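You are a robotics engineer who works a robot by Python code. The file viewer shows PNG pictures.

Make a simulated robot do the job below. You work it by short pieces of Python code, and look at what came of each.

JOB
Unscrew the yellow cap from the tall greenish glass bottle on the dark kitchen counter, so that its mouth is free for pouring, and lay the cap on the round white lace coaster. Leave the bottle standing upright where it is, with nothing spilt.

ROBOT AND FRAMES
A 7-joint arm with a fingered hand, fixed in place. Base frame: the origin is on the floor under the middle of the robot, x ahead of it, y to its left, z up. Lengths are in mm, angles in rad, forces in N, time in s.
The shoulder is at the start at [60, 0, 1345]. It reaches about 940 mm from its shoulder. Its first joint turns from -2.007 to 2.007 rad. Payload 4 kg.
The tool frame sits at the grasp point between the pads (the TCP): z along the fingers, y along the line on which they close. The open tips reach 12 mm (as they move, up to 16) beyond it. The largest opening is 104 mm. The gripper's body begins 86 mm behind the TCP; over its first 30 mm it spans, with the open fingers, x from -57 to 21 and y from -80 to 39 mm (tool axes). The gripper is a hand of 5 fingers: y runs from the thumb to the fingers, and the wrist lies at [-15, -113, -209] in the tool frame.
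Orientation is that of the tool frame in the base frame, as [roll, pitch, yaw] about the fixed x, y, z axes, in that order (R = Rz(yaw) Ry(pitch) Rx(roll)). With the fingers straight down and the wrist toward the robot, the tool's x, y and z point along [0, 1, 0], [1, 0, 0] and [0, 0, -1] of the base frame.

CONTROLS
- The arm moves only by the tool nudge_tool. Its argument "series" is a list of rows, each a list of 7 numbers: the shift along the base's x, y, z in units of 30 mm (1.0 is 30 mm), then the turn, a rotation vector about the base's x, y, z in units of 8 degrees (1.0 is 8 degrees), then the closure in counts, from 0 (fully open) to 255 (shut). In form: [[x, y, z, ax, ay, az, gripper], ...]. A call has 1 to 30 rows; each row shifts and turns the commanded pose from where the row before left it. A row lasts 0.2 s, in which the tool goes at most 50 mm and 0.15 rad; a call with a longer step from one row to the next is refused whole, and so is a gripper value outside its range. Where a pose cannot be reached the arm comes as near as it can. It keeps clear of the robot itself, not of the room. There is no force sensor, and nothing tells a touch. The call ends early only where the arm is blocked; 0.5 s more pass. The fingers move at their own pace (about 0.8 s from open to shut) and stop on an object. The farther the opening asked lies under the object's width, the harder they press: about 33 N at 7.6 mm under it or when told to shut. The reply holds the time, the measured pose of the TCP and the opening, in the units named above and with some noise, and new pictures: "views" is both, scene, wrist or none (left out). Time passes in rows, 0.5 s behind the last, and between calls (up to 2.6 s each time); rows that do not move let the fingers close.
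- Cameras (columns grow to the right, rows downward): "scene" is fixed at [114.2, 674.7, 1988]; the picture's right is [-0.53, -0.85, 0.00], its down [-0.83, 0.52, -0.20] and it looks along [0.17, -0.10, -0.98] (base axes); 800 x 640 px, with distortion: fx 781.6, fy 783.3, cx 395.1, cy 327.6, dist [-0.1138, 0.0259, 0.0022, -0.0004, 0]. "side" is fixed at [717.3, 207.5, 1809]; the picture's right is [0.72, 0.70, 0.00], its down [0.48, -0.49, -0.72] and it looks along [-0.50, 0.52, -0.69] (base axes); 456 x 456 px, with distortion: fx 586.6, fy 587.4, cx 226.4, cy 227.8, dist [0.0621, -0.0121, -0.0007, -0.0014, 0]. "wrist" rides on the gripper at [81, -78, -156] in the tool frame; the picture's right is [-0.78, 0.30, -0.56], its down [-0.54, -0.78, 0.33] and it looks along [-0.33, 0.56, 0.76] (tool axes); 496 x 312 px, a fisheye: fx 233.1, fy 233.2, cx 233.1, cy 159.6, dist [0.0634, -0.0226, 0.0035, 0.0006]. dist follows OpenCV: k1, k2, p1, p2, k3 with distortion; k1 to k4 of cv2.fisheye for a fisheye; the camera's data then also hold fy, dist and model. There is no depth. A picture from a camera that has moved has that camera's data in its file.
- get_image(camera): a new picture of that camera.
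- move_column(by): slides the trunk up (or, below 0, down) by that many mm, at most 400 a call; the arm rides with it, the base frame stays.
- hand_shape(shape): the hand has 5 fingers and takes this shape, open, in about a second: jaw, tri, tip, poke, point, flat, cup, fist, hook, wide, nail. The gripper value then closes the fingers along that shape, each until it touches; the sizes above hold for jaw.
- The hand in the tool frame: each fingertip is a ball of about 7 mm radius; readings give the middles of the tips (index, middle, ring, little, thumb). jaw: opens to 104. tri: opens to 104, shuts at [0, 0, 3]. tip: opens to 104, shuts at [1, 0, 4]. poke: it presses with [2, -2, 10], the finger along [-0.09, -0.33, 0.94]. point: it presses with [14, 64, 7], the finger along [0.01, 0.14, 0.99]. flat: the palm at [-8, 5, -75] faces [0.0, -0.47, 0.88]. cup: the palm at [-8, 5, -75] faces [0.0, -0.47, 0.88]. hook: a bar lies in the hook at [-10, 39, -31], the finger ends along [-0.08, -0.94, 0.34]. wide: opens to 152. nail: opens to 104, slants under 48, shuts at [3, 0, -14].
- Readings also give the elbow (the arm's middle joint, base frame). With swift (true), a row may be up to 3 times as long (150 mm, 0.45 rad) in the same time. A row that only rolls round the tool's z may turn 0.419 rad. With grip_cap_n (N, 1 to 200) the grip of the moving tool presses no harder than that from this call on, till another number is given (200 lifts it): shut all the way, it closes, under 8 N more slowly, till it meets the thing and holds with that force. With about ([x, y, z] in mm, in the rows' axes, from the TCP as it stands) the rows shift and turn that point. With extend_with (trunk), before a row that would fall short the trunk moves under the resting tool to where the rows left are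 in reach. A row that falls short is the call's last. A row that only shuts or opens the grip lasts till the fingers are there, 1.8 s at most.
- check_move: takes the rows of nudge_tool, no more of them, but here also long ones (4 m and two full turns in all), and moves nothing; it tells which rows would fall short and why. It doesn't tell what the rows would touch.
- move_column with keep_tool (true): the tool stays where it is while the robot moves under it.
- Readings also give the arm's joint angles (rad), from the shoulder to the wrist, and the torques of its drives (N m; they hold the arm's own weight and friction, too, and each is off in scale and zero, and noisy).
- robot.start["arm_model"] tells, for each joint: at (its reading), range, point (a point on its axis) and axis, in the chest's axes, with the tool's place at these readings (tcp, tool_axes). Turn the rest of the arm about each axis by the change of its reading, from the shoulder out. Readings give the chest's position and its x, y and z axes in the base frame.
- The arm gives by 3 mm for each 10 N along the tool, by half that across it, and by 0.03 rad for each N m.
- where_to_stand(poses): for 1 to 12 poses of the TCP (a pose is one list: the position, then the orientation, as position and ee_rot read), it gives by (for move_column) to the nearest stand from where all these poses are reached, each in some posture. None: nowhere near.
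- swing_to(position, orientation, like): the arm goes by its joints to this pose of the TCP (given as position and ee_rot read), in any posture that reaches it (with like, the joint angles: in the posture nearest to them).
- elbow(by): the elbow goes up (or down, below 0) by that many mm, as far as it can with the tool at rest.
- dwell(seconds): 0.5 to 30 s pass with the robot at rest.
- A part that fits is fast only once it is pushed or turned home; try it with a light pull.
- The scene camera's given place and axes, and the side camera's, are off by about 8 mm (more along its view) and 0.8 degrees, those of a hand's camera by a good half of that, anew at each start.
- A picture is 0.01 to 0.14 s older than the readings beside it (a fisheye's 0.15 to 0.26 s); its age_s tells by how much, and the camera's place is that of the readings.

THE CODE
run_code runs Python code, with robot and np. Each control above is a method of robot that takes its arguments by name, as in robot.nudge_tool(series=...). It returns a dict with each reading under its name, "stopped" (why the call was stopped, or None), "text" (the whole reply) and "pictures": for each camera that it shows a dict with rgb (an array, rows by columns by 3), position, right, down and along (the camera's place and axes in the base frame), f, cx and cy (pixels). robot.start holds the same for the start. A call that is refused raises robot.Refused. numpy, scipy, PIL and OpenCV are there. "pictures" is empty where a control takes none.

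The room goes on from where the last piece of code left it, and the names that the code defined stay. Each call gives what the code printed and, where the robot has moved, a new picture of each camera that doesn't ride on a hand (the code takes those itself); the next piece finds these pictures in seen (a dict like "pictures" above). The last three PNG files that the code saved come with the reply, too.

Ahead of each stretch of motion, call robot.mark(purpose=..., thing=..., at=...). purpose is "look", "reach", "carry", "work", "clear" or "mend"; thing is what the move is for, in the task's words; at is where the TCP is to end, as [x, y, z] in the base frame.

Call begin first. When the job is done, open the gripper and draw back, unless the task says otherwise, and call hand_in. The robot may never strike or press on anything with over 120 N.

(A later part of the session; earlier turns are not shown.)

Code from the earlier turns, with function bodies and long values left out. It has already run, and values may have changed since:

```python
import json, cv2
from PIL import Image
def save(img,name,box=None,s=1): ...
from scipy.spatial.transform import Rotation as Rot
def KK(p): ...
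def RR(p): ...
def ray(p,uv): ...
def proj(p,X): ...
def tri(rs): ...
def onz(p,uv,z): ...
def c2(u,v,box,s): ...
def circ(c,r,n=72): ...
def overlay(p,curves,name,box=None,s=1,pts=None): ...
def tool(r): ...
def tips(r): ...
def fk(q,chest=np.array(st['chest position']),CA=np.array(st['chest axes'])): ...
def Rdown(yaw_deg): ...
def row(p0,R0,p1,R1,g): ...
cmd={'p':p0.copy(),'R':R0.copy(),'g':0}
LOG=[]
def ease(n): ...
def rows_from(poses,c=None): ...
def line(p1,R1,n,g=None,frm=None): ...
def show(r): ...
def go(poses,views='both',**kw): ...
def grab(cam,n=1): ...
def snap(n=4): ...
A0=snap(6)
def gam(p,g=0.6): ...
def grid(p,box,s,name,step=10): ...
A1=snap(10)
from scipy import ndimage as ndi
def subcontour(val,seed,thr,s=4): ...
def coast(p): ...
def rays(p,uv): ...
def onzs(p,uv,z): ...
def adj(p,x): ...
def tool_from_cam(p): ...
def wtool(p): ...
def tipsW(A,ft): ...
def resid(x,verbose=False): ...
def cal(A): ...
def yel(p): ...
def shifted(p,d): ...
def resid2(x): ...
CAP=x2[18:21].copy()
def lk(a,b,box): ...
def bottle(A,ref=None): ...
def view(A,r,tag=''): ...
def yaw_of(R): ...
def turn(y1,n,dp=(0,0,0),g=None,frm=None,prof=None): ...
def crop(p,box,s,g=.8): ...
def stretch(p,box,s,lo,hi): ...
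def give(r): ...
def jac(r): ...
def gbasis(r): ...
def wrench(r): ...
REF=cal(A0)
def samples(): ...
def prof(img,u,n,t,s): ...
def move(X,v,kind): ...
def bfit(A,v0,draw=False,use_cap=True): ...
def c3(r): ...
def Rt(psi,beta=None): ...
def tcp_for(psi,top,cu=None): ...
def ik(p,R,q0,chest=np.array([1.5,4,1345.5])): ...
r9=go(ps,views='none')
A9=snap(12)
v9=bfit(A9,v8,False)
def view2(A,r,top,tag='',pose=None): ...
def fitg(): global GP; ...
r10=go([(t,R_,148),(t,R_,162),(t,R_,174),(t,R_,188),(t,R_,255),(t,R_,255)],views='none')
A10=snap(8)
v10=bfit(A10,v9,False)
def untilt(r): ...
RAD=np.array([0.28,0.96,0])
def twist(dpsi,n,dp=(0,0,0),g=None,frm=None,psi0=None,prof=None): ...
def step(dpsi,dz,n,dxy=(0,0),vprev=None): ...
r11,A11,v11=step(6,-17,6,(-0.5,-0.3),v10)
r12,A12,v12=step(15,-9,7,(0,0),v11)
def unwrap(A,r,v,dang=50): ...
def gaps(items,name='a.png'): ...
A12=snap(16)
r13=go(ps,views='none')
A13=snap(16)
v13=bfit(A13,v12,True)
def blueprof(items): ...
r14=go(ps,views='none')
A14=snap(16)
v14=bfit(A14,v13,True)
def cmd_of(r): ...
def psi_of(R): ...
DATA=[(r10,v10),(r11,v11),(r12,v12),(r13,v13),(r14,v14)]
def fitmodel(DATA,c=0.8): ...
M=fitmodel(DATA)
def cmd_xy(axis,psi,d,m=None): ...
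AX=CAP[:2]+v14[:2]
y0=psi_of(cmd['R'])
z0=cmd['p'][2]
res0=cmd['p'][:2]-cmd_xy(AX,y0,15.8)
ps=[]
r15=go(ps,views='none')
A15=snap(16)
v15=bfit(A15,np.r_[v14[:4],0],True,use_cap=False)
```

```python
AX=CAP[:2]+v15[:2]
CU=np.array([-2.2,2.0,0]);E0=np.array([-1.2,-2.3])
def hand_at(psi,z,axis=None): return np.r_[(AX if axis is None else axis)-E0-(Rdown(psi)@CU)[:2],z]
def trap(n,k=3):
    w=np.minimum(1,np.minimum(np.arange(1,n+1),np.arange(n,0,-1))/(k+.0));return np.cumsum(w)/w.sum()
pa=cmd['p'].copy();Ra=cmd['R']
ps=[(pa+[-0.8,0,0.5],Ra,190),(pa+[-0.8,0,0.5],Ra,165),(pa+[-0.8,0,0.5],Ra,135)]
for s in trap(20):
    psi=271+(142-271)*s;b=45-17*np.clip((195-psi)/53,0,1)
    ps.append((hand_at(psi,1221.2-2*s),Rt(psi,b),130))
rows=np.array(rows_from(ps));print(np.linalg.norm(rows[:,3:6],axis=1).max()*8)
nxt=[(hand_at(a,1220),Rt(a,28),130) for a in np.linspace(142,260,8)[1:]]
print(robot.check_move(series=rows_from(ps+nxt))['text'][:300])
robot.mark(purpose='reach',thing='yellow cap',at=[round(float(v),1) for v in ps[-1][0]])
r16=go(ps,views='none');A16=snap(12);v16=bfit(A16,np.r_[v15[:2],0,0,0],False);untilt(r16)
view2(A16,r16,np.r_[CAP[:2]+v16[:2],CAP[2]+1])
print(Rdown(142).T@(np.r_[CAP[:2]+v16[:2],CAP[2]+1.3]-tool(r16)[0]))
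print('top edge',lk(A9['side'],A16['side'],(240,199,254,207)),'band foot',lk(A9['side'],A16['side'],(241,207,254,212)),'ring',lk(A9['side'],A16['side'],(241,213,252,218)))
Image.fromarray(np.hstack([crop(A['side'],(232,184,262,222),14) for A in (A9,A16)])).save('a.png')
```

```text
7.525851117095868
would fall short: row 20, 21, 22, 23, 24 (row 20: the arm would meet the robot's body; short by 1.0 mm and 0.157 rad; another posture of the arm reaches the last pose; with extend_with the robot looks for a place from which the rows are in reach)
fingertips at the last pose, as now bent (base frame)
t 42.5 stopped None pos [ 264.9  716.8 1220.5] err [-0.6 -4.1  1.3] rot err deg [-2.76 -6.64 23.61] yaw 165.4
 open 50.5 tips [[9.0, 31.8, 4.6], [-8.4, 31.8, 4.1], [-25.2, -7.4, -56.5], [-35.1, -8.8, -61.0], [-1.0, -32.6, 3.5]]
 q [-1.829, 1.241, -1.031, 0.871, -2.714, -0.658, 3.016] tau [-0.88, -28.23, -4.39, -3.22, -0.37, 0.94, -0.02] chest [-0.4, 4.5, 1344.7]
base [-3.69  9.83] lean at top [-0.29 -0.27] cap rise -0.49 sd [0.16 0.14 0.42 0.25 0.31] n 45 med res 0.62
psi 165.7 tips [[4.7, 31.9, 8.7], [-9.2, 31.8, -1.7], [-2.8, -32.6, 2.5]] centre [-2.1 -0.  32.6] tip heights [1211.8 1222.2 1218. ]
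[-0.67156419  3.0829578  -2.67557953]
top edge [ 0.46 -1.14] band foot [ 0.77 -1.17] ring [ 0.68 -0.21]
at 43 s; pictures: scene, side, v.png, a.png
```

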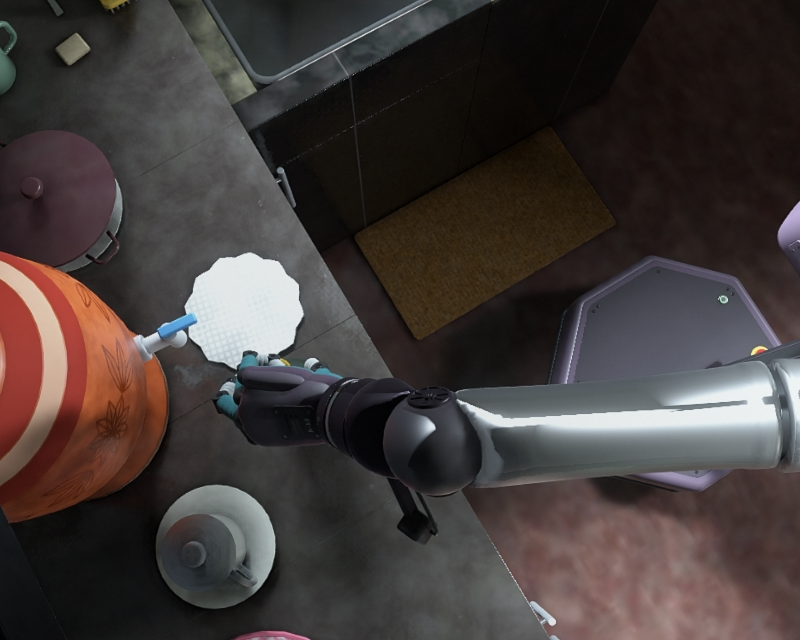

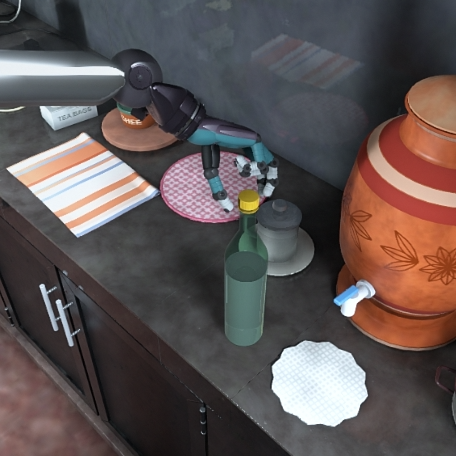

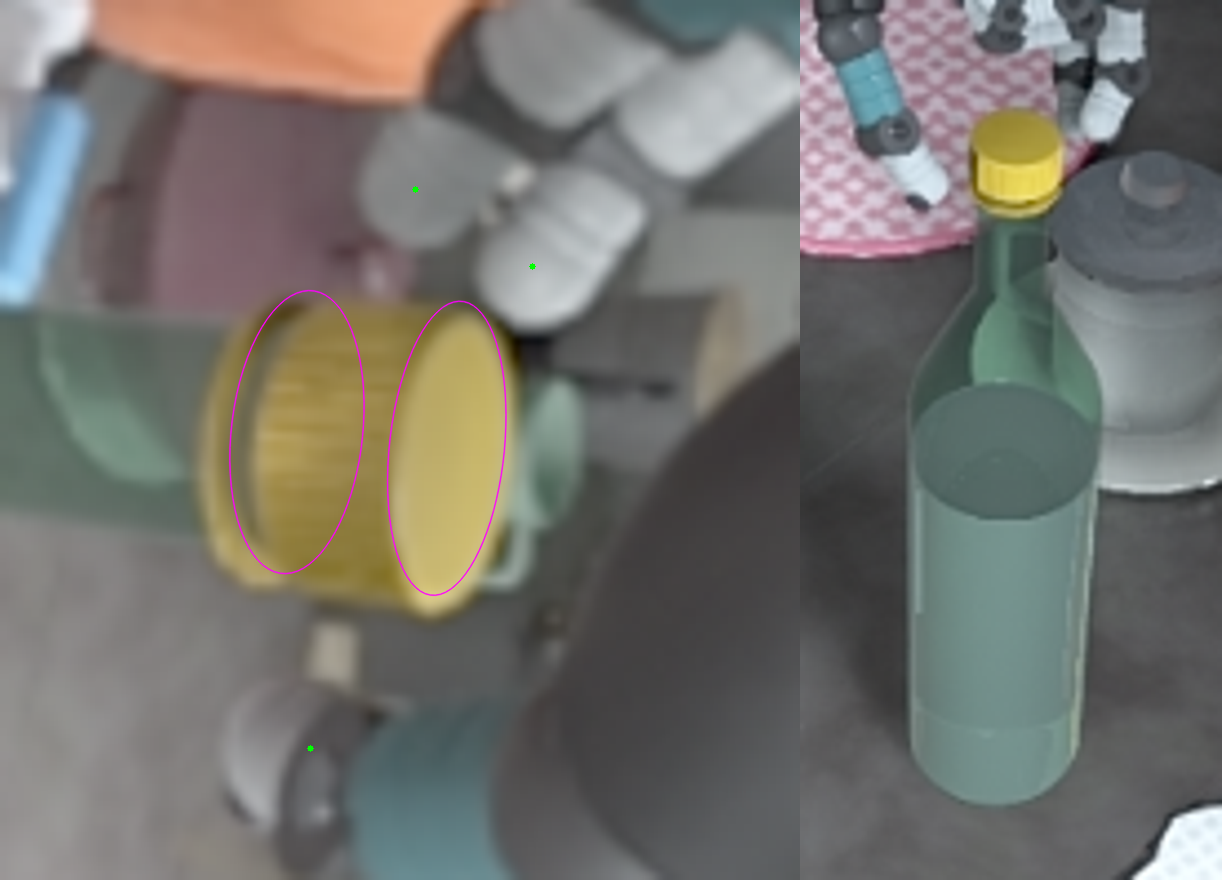

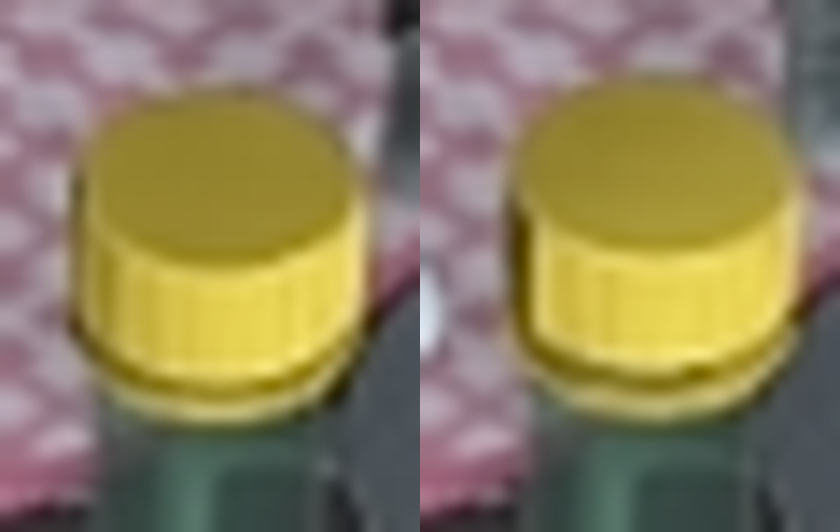

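```python
print(r16['text'])
z=robot.check_move(series=[[0,0,0,0,0,0,130]]);print(z)
p,R=tool(r16);print((Rot.from_matrix(Rdown(165.7).T@R).as_rotvec()*57.3).round(1))
print((p+np.array(r16['fingertips'])@R.T).round(1))
for i in (18,19,20,21,22): print(i+1,ps[i][0].round(1),psi_of(ps[i][1]).round(1),(ps[i][0]+np.array(r16['fingertips'])@ps[i][1].T).round(0)[[0,4]].tolist())
```

```text
clock: 42.5
position: [264.9, 716.8, 1220.5]
ee_rot: [3.132, 0.613, 2.886]
opening: 50.5
shape: tri
fingertips: [[9.0, 31.8, 4.6], [-8.4, 31.8, 4.1], [-25.2, -7.4, -56.5], [-35.1, -8.8, -61.0], [-1.0, -32.6, 3.5]]
joint angles: [-1.829, 1.241, -1.031, 0.871, -2.714, -0.658, 3.016]
joint torques: [-0.88, -28.23, -4.39, -3.22, -0.37, 0.94, -0.02]
elbow: [-27.8, 319.0, 1458.2]
out of reach, approached as far as the arm can: row 20 (row 20: the arm would meet the robot's body; short by 1.0 mm and 0.14 rad)
joints allow a turn about the tool's z of: [0.0, -0.873]
trunk travel left (down, up): [-925.0, 65.0]
chest position: [-0.4, 4.5, 1344.7]
chest axes: [[1.0, 0.0, 0.0], [0.0, 1.0, -0.003], [0.0, 0.003, 1.0]]
{'stopped': None, 'text': 'every row is in reach\nfingertips at the last pose, as now bent (base frame): [[269.0, 750.0, 1212.0], [283.0, 746.0, 1222.0], [253.0, 713.0, 1281.0], [258.0, 710.0, 1291.0], [260.0, 685.0, 1218.0]]', 'every row is in reach': '', 'fingertips at the last pose, as now bent (base frame)': [[269.0, 750.0, 1212.0], [283.0, 746.0, 1222.0], [253.0, 713.0, 1281.0], [258.0, 710.0, 1291.0], [260.0, 685.0, 1218.0]], 'pictures': {}}
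[ -0.4 -35.1   0.2]
[[ 268.2  748.8 1211.8]
 [ 281.7  745.3 1222.2]
 [ 251.4  712.1 1281.2]
 [ 256.4  709.3 1290.5]
 [ 259.6  684.5 1218. ]]
19 [ 265.7  719.9 1219.5] 163.5 [[270.0, 752.0, 1211.0], [259.0, 688.0, 1217.0]]
20 [ 265.6  720.2 1219.4] 156.3 [[274.0, 751.0, 1211.0], [255.0, 689.0, 1217.0]]
21 [ 265.5  720.6 1219.3] 149.2 [[277.0, 751.0, 1211.0], [251.0, 691.0, 1217.0]]
22 [ 265.5  720.8 1219.2] 144.4 [[279.0, 750.0, 1211.0], [249.0, 693.0, 1217.0]]
23 [ 265.5  720.9 1219.2] 142.0 [[280.0, 750.0, 1211.0], [247.0, 694.0, 1217.0]]
at 43 s; pictures: scene, side
```

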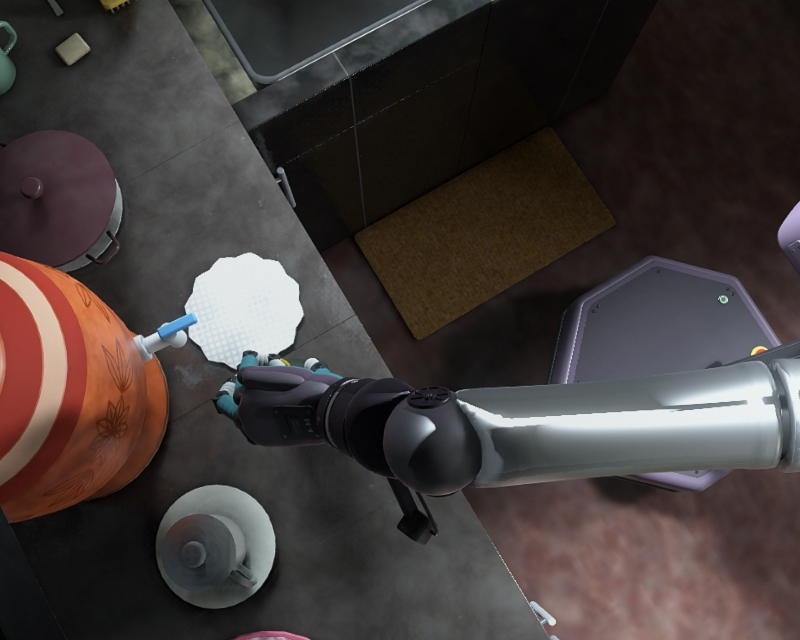

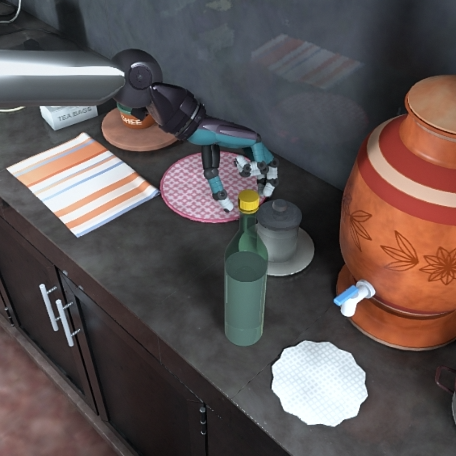

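```python
def sync(r):
    T=np.array(robot.check_move(series=[[0,0,0,0,0,0,cmd['g']]])['fingertips at the last pose, as now bent (base frame)'])
    p,R=tool(r);F=np.array(r['fingertips'])
    return (T-F@R.T).mean(0),R
cmd['p'],cmd['R']=sync(r16);print(cmd['p'])
E0=np.array([-1.3,-0.7])
def safe(ps):
    t=robot.check_move(series=rows_from(ps))['text']
    ok=t.startswith('every row is in reach')
    if not ok: print(t[:400])
    return ok
AX=CAP[:2]+v16[:2]
pa=cmd['p'].copy();Ra=Rt(166.5,35);print(hand_at(166.5,0))
pg=np.r_[hand_at(166.5,0)[:2],pa[2]-0.3];print(pg-pa)
```

```text
[ 266.03369359  717.57491841 1220.56762142]
[266.0211536  718.08478766   0.        ]
[-0.01253999  0.50986925 -0.3       ]
at 43 s; pictures: scene, side
```

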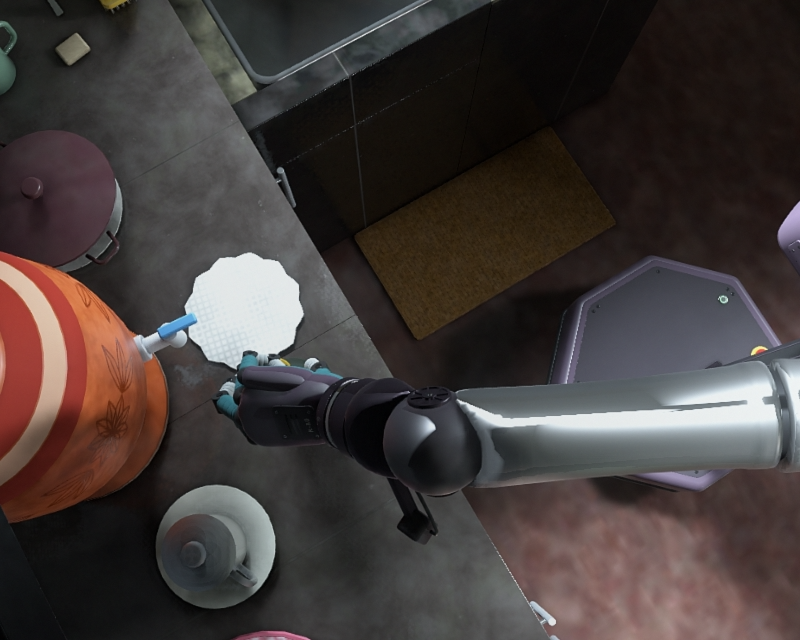

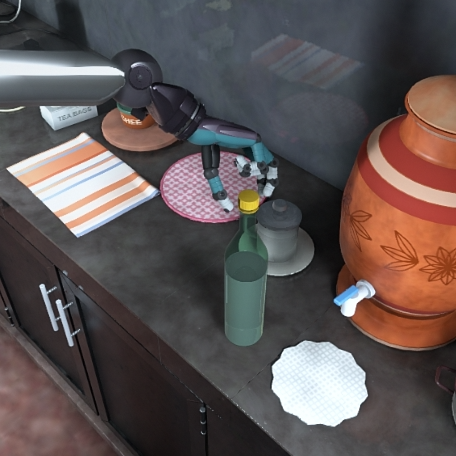

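```python
def stroke(psi1,n,beta,rise=1.5,press=3.0,pull=2.0,frm=None):
    pa,Ra,_=frm if frm else (cmd['p'],cmd['R'],cmd['g'])
    y0=psi_of(Ra);d0=pa[:2]-hand_at(y0,0)[:2];dR=Rot.from_matrix(Ra@Rt(y0,beta).T).as_rotvec();out=[]
    for s in trap(n,3):
        psi=y0+(psi1-y0)*s
        dz=rise*s+np.interp(s,[0,.1,.7,1],[0,-press,-press,pull])
        p=hand_at(psi,pa[2]+dz);p[:2]+=d0*(1-s)
        out.append((p,Rot.from_rotvec(dR*(1-s)).as_matrix()@Rt(psi,beta),255))
    return out
pa,Ra=cmd['p'].copy(),cmd['R']
cl=[(pa,Ra,g) for g in (150,165,178,192,255)]
ps=stroke(267,21,35)
if safe(cl+ps):
    robot.mark(purpose='work',thing='yellow cap',at=[round(float(v),1) for v in ps[-1][0]])
    r17=go(cl+ps,views='none');A17=snap(12);v17=bfit(A17,np.r_[v16[:2],0,0,0],True,use_cap=False);print('wrench',wrench(r17));untilt(r17)
    view2(A17,r17,np.r_[CAP[:2]+v17[:2]+v17[2:4],CAP[2]+3])
    gaps([(A10,r10,v10),(A15,r15,v15),(A16,r16,v16),(A17,r17,v17)])
```

```text
t 48.8 stopped None pos [ 270.6  716.5 1222.3] err [ 0.1 -0.7 -1.8] rot err deg [-0.34 -0.1  -0.08] yaw 267.0
 open 24.0 tips [[6.8, 20.2, 4.0], [-11.4, 21.7, 3.9], [-24.4, -4.3, -66.1], [-37.1, -4.6, -71.1], [-0.2, -17.1, 2.4]]
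 q [-1.044, 1.251, 0.18, 0.466, -2.45, -1.286, 0.775] tau [-0.6, -33.35, 1.54, -7.62, 1.59, 0.16, -0.1] chest [2.0, 5.5, 1344.3]
base [ 0.41 11.35] lean at top [-3.02  1.04] cap rise 0.0 sd [ 0.1   0.11  0.34  0.32 20.  ] n 49 med res 0.36
wrench [-0.13  0.   -4.47  0.02  0.02 -0.07]
psi 266.9 tips [[3.3, 20.2, 7.2], [-11.6, 21.7, -3.2], [-1.5, -17.1, 1.8]] centre [-6.   2.4 20.1] tip heights [1215.1 1225.5 1220.5]
0 [(0.5, '-'), (-15.4, '-'), (-18.8, '+'), (-20.7, '-')]
1 [(1.8, '+'), (-2.7, '+'), (-14.5, '-'), (-17.6, '+'), (-20.8, '-')]
2 [(2.0, '-'), (-14.0, '-'), (-18.1, '+'), (-20.1, '-')]
3 [(2.7, '+'), (-13.7, '-'), (-17.6, '+'), (-20.9, '-')]
at 49 s; pictures: scene, side, f.png, v.png, a.png
```

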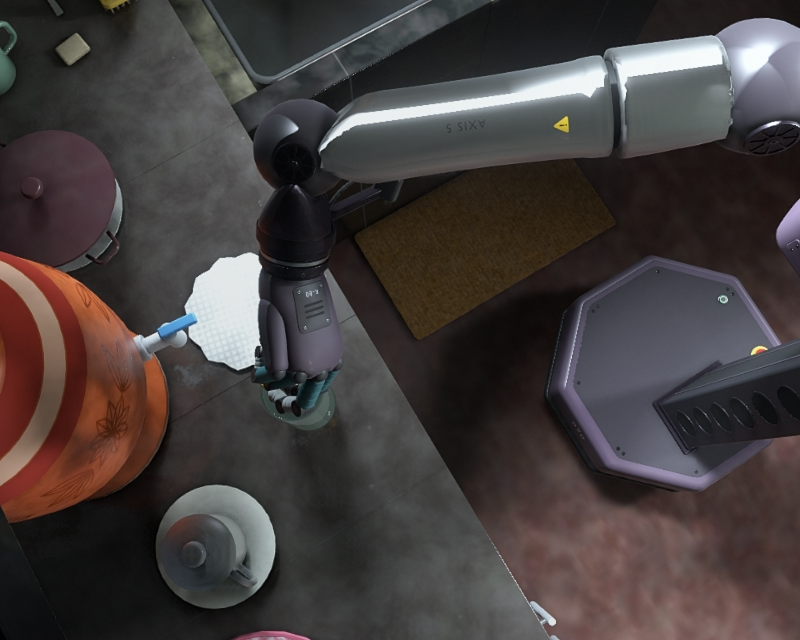

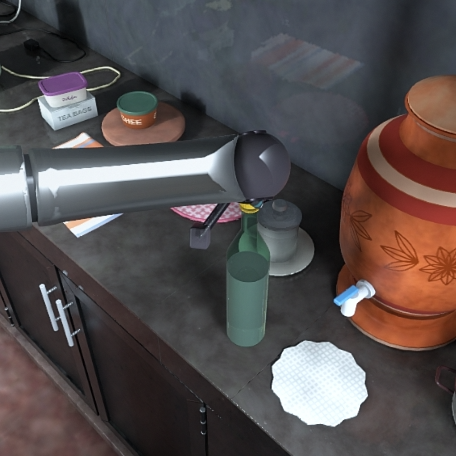

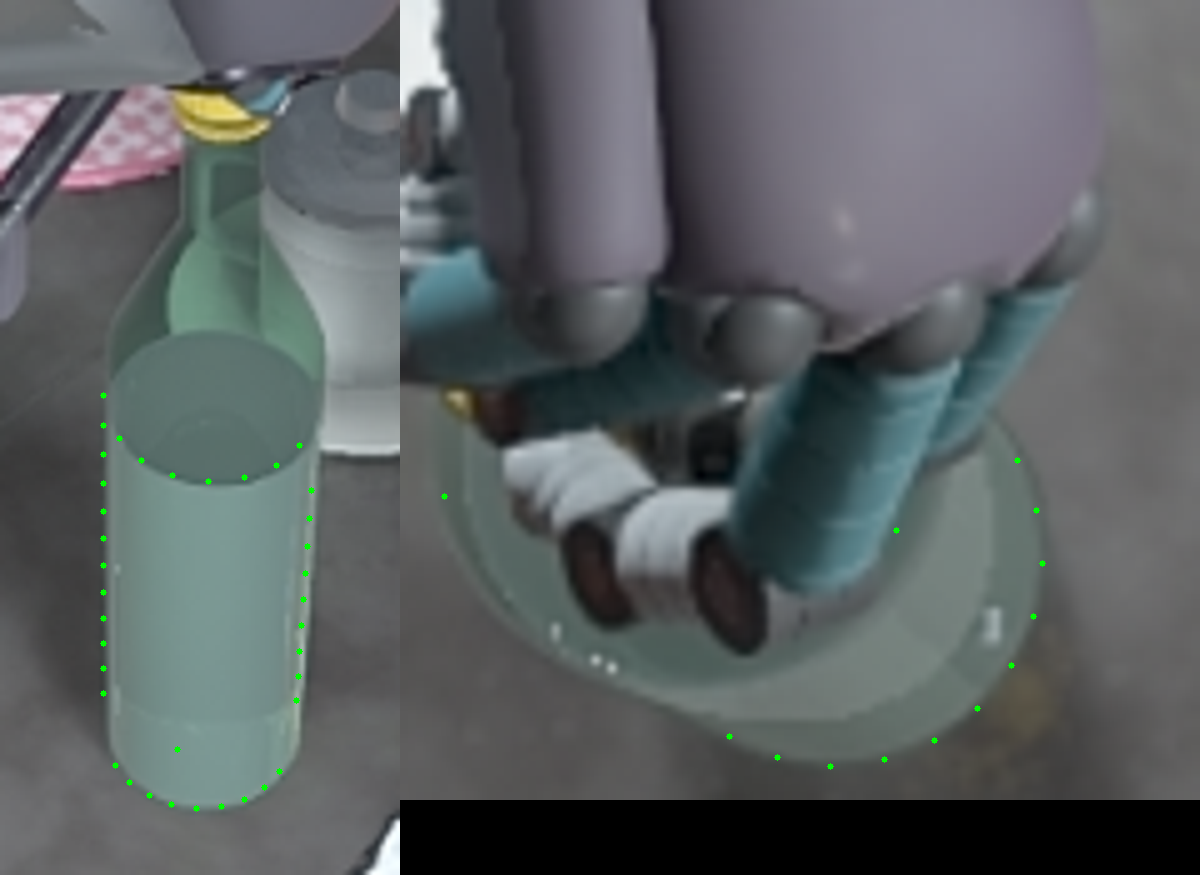

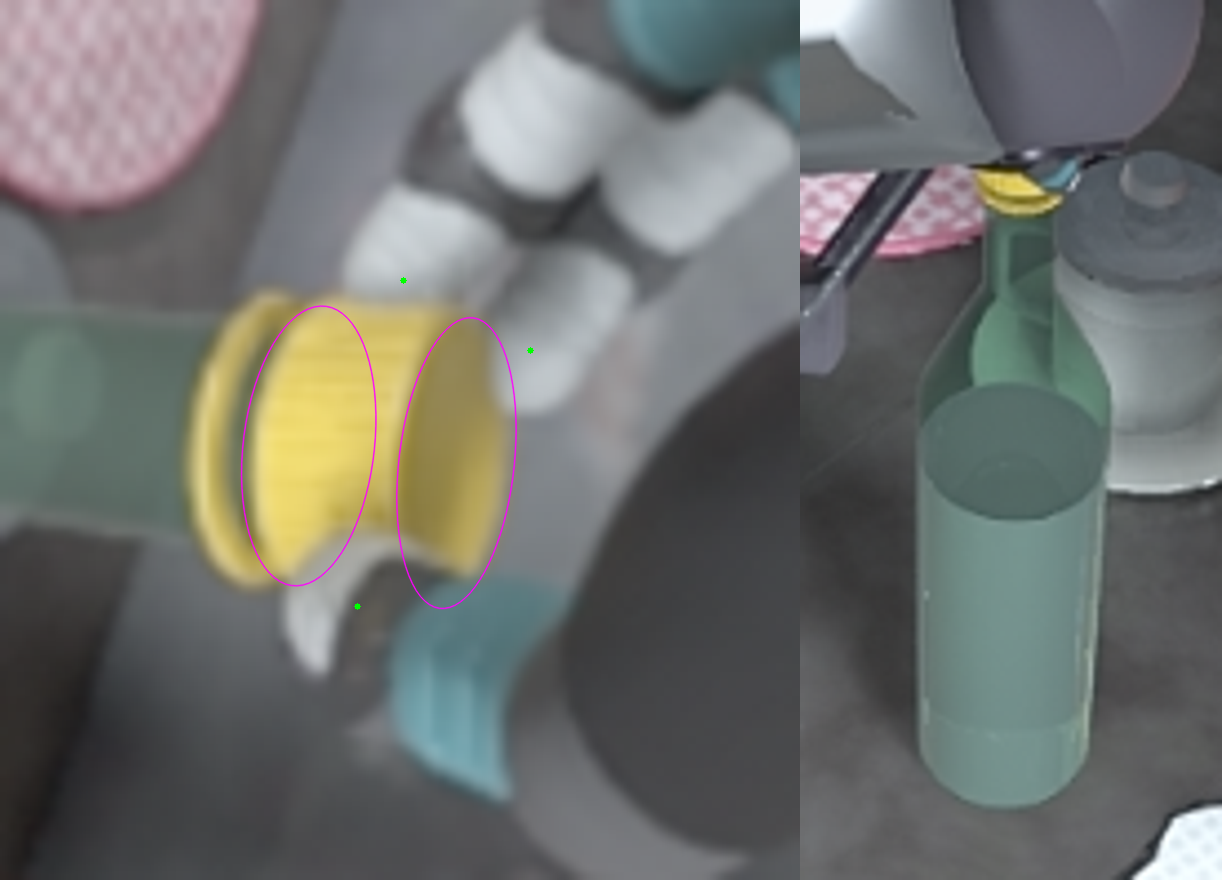

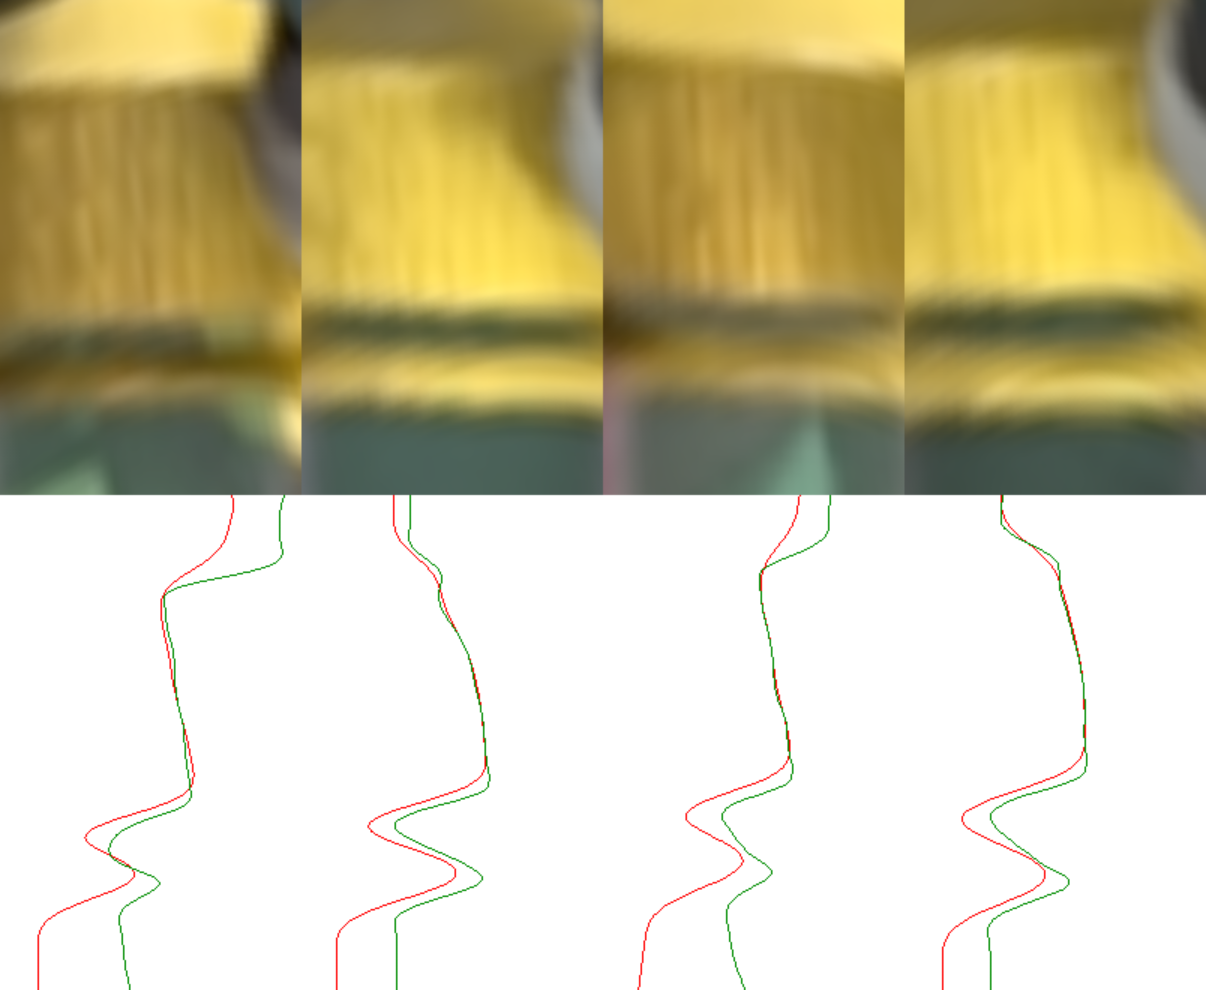

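```python
AX=CAP[:2]+v17[:2]
def back(psi1,bmid,bend,n,z1,frm=None):
    pa,Ra,_=frm if frm else (cmd['p'],cmd['R'],cmd['g'])
    y0=psi_of(Ra);d0=pa-hand_at(y0,z1);out=[]
    for s in trap(n):
        psi=y0+(psi1-y0)*s;b=np.interp(psi,[psi1,195,225,y0],[bend,bmid,bmid,35])
        out.append((hand_at(psi,z1)+d0*(1-s),Rt(psi,b),130))
    return out
for bm in (25,35,40,42,44,46,48,50,55,60):
    ps=back(148,bm,32,20,1222)
    t=robot.check_move(series=rows_from(ps))['text'].split('\n')[0]
    print(bm,t[:170])
print([round(psi_of(p[1])) for p in ps])
```

```text
25 would fall short: row 19 (row 19: joint 7 at its end (1 is at the shoulder); short by 0.0 mm and 0.07 rad; another posture of the arm reaches the last pose; with extend_w
35 would fall short: row 19 (row 19: joint 7 at its end (1 is at the shoulder); short by 0.0 mm and 0.07 rad; another posture of the arm reaches the last pose; with extend_w
40 would fall short: row 19 (row 19: joint 7 at its end (1 is at the shoulder); short by 1.0 mm and 0.07 rad; another posture of the arm reaches the last pose; with extend_w
42 would fall short: row 18, 19 (row 18: the arm would meet the robot's body; short by 0.0 mm and 0.105 rad; another posture of the arm reaches the last pose; with extend_wi
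44 would fall short: row 13, 18, 19 (row 13: the arm would meet the robot's body; short by 0.0 mm and 0.087 rad; another posture of the arm reaches the last pose; with exten
46 would fall short: row 13, 15, 18, 19 (row 13: the arm would meet the robot's body; short by 0.0 mm and 0.122 rad; another posture of the arm reaches the last pose; with e
48 every row is in reach
50 every row is in reach
55 every row is in reach
60 every row is in reach
[265, 260, 254, 247, 241, 234, 227, 221, 214, 208, 201, 194, 188, 181, 174, 168, 161, 155, 150, 148]
at 49 s; pictures: scene, side
```

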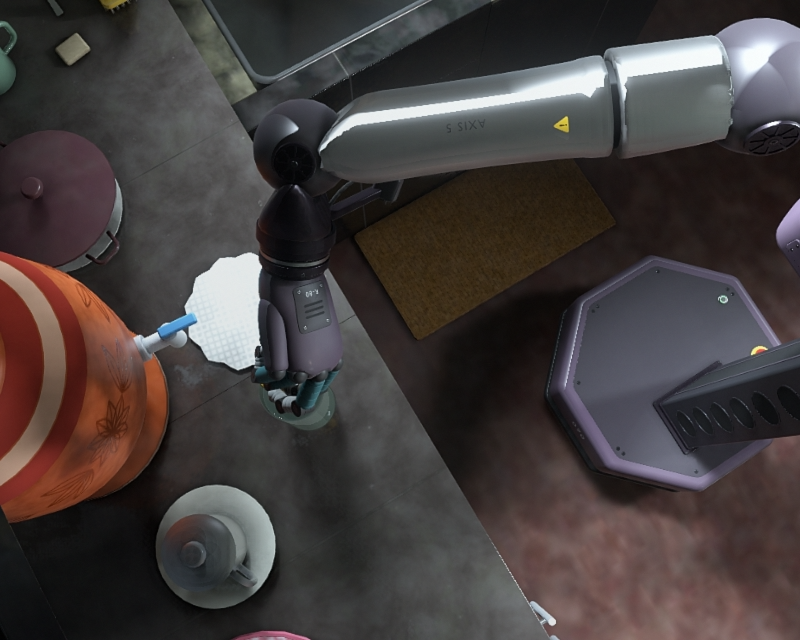

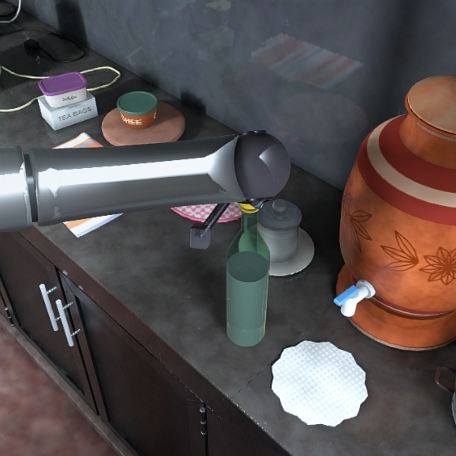

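```python
pa=cmd['p']+[2.8,-1.0,-2.0];Ra=cmd['R']
op=[(pa,Ra,255),(pa,Ra,190),(pa,Ra,165),(pa,Ra,135)]
bk=back(145,50,30,21,1221.4,frm=op[-1])
print(np.linalg.norm(np.array(rows_from(op+bk))[:,3:6],axis=1).max()*8)
nx=[(hand_at(a,1222),Rt(a,30),130) for a in np.linspace(145,261,6)[1:]]
print('with next stroke',safe(op+bk+nx))
if safe(op+bk):
    robot.mark(purpose='reach',thing='yellow cap',at=[round(float(v),1) for v in bk[-1][0]])
    r18=go(op+bk,views='none');A18=snap(12);v18=bfit(A18,np.r_[v17[:2],0,0,0],False);untilt(r18)
    tp=np.r_[CAP[:2]+v18[:2],1224.4];view2(A18,r18,tp)
    print(Rdown(145).T@(tp-tool(r18)[0]))
    print('top edge',lk(A16['side'],A18['side'],(240,198,254,206)),'band foot',lk(A16['side'],A18['side'],(241,206,254,211)),'ring',lk(A16['side'],A18['side'],(241,213,252,218)))
    Image.fromarray(np.hstack([crop(A['side'],(232,184,265,222),12) for A in (A9,A16,A18)])).save('a.png')
```

```text
6.915186016617806
with next stroke True
t 54.8 stopped None pos [ 268.4  720.7 1223.3] err [-1.4  0.   1.9] rot err deg [-0.15  0.01 -0.29] yaw 144.8
 open 51.2 tips [[9.5, 33.1, 3.2], [-9.2, 33.2, 5.2], [-25.0, -7.1, -55.2], [-36.7, -8.0, -62.2], [-0.7, -33.7, 2.9]]
 q [-1.353, 1.285, 0.564, 0.433, -1.332, 1.251, 0.613] tau [-0.71, -29.54, 0.77, -5.25, -0.81, -0.03, 0.08] chest [1.0, 4.2, 1344.2]
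base [ 0.62 12.14] lean at top [-0.2  -0.47] cap rise -0.44 sd [0.15 0.13 0.29 0.22 0.23] n 47 med res 0.32
psi 144.7 tips [[6.6, 33.1, 7.6], [-10.6, 33.2, -0.0], [-2.1, -33.7, 2.1]] centre [-2.2  0.3 34. ] tip heights [1215.7 1223.3 1221.2]
[-2.40292933  2.2078615  -1.1       ]
top edge [4.72 0.49] band foot [3.66 0.13] ring [1.79 0.32]
at 55 s; pictures: scene, side, v.png, a.png
```

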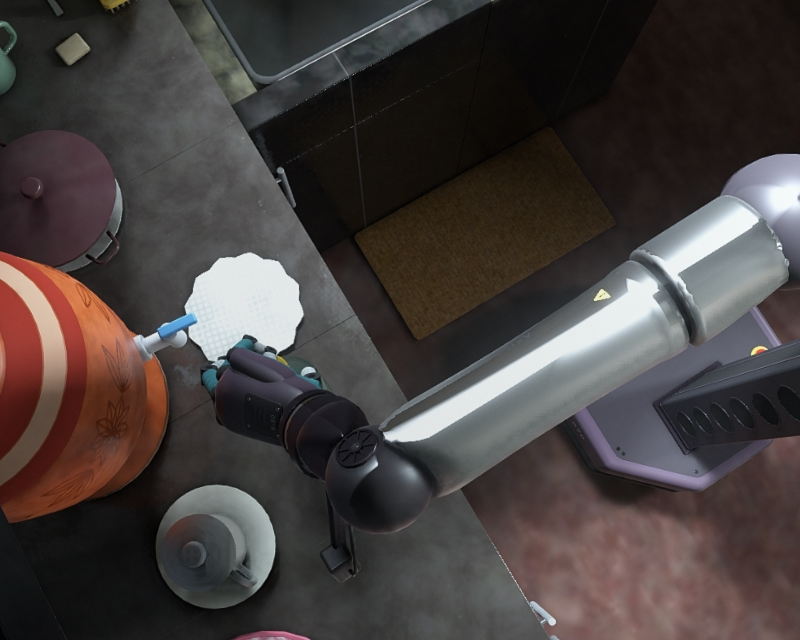

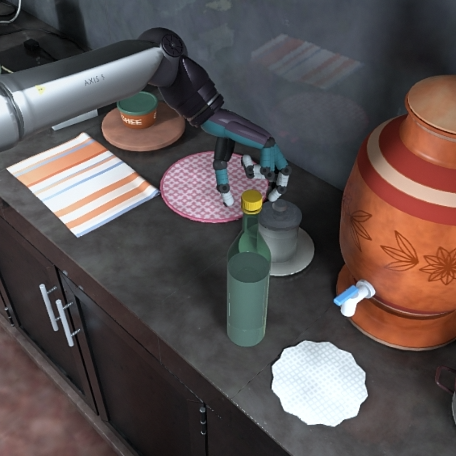

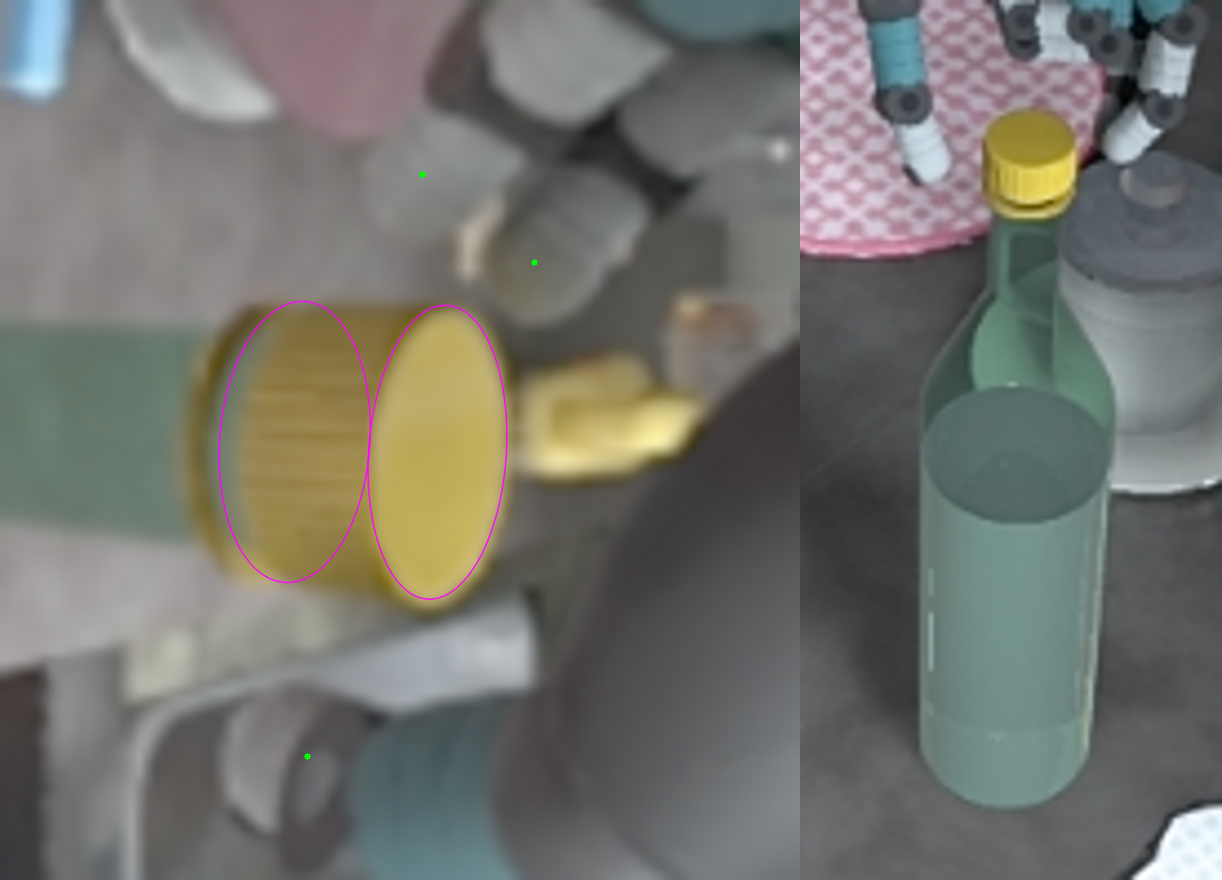

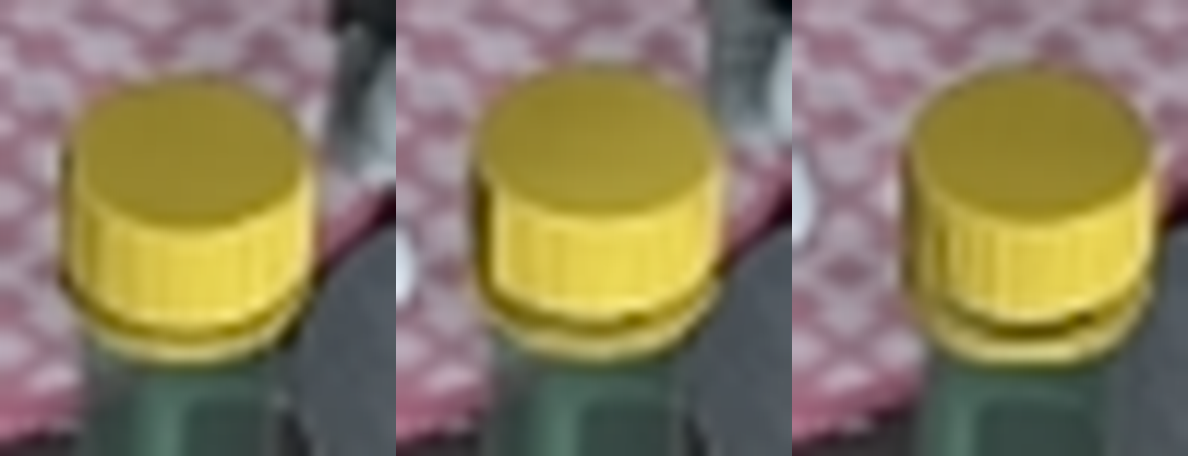

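```python
A18=snap(24)
gaps([(A9,r9,v9),(A16,r16,v16),(A17,r17,v17),(A18,r18,v18)],'a.png')
def colprof(A,v):
    c=np.r_[CAP[:2]+v[:2]+v[2:4],CAP[2]];p=REF['side'];a0=np.arctan2(p['position'][1]-c[1],p['position'][0]-c[0])
    zs=np.arange(10,-30,-.1);an=np.radians(np.arange(-35,35.1,1))
    X=np.stack([c[0]+15.7*np.cos(a0+an)[None]+0*zs[:,None],c[1]+15.7*np.sin(a0+an)[None]+0*zs[:,None],c[2]+zs[:,None]+0*an[None]],-1)
    uv=proj(p,X.reshape(-1,3)).reshape(len(zs),len(an),2).astype(np.float32)
    m=cv2.remap(A['side']['f32'],uv[...,0],uv[...,1],cv2.INTER_CUBIC).mean(1)@[.299,.587,.114]
    d=np.gradient(ndi.gaussian_filter1d(m,4));from scipy.signal import find_peaks
    pk=find_peaks(np.abs(d),prominence=np.abs(d).max()*.2)[0]
    return [(round(float(zs[i]),1),'+' if d[i]>0 else '-') for i in pk]
for nm,A,v in (('0',A0,np.zeros(5)),('1',A1,np.zeros(5)),('9',A9,v9),('10',A10,v10),('11',A11,v11),('16',A16,v16),('18',A18,v18)): print(nm,colprof(A,np.r_[v[:2],0,0]))
Image.fromarray(np.hstack([crop(A['wrist'],(200,170,255,222),7,.6) for A in (A9,A16,A18)])).save('b.png')
```

```text
0 [(0.3, '-'), (-16.0, '-'), (-19.0, '+'), (-21.3, '-')]
1 [(2.0, '-'), (-14.0, '-'), (-18.1, '+'), (-20.1, '-')]
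2 [(2.7, '+'), (-13.7, '-'), (-17.6, '+'), (-20.9, '-')]
3 [(3.2, '-'), (-13.2, '-'), (-18.5, '+'), (-21.3, '-')]
0 [(1.4, '+'), (-14.9, '-'), (-17.7, '+'), (-21.1, '-')]
1 [(1.4, '+'), (-14.9, '-'), (-17.7, '+'), (-21.1, '-')]
9 [(1.2, '+'), (-15.1, '-'), (-18.3, '+'), (-21.2, '-')]
10 [(1.3, '+'), (-15.0, '-'), (-18.2, '+'), (-21.2, '-')]
11 [(1.4, '+'), (-15.2, '-'), (-18.3, '+'), (-21.2, '-')]
16 [(2.6, '+'), (-14.1, '-'), (-17.6, '+'), (-21.2, '-')]
18 [(3.1, '+'), (-13.5, '-'), (-17.2, '+'), (-20.8, '-')]
at 55 s; pictures: a.png, b.png
```

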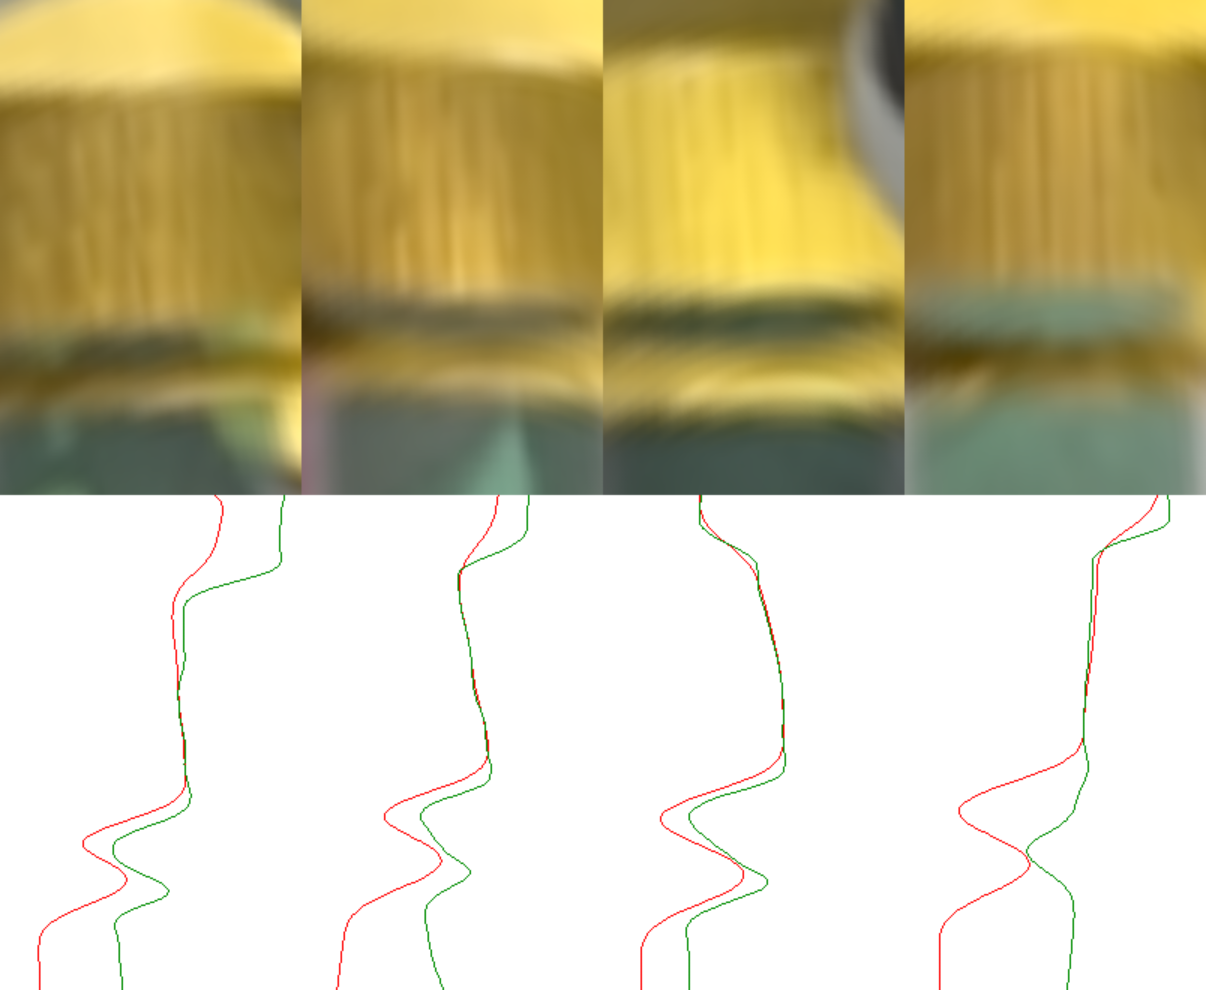

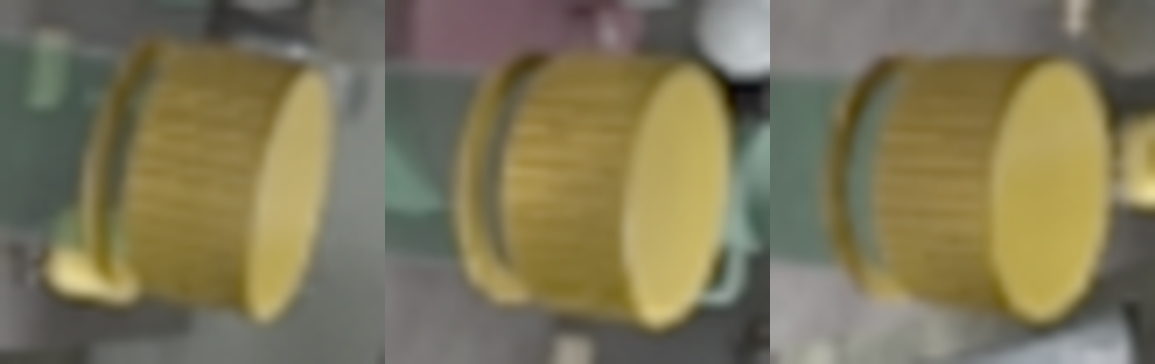

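```python
AX=CAP[:2]+v18[:2]
def stroke(psi1,n,beta,e0a,e0b,rise=1.1,press=7.0,frm=None):
    pa,Ra,_=frm if frm else (cmd['p'],cmd['R'],cmd['g'])
    y0=psi_of(Ra);out=[]
    for s in trap(n,3):
        psi=y0+(psi1-y0)*s;d=np.interp(s,[0,.08,.85,1],[0,press,press,0.5])
        xy=AX-(np.array(e0a)*(1-s)+np.array(e0b)*s)-(Rdown(psi)@CU)[:2]-RAD[:2]*0.1*d
        out.append((np.r_[xy,pa[2]+rise*s-d],Rt(psi,beta),255))
    return out
pa=np.r_[AX-np.array([-1.15,0.2])-(Rdown(145)@CU)[:2],cmd['p'][2]-1.5];Ra=cmd['R'];print(pa-cmd['p'])
cl=[(pa,Ra,g) for g in (150,165,178,192,255)]
ps=stroke(260,22,30,(-1.15,0.2),(-0.6,1.2),frm=cl[-1])
pe,Re,_=ps[-1];ps+=[(pe+[0,0,2.2],Re,255),(pe+[0,0,4.2],Re,255)]
if safe(cl+ps):
    robot.mark(purpose='work',thing='yellow cap',at=[round(float(v),1) for v in ps[-1][0]])
    r19=go(cl+ps,views='none');A19=snap(12);v19=bfit(A19,np.r_[v18[:2],0,0,0],True,use_cap=False);print('wrench',wrench(r19));untilt(r19)
    view2(A19,r19,np.r_[CAP[:2]+v19[:2]+v19[2:4],CAP[2]+4])
    gaps([(A9,r9,v9),(A17,r17,v17),(A18,r18,v18),(A19,r19,v19)])
```

```text
[ 0.06198588 -0.10720366 -1.5       ]
t 62.2 stopped None pos [ 274.5  716.7 1225.5] err [ 0.7 -0.7  0.8] rot err deg [-0.15 -0.   -0.23] yaw 259.8
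 open 23.4 tips [[8.6, 19.0, 4.1], [-10.0, 20.9, 3.3], [-24.4, -4.1, -66.7], [-36.6, -4.7, -71.4], [0.7, -16.0, 1.9]]
 q [-0.862, 1.454, 1.548, 0.471, -0.785, 1.267, -1.887] tau [-0.03, -30.07, 3.59, 0.31, 0.87, -0.28, 0.07] chest [2.0, 4.2, 1344.7]
base [-0.21 11.93] lean at top [ 0.09 -0.16] cap rise 0.0 sd [ 0.1   0.1   0.35  0.3  20.  ] n 50 med res 0.36
wrench [ 0.57  0.23  0.64 -0.02 -0.    0.07]
psi 259.8 tips [[5.4, 19.0, 7.8], [-10.3, 20.9, -2.1], [-0.3, -16.0, 2.0]] centre [-4.5  2.7 19.1] tip heights [1217.7 1227.6 1223.5]
0 [(0.3, '-'), (-16.0, '-'), (-19.0, '+'), (-21.3, '-')]
1 [(2.7, '+'), (-13.7, '-'), (-17.6, '+'), (-20.9, '-')]
2 [(3.2, '-'), (-13.2, '-'), (-18.5, '+'), (-21.3, '-')]
3 [(5.5, '+'), (-10.0, '-'), (-17.6, '+'), (-22.2, '-')]
at 62 s; pictures: scene, side, f.png, v.png, a.png
```

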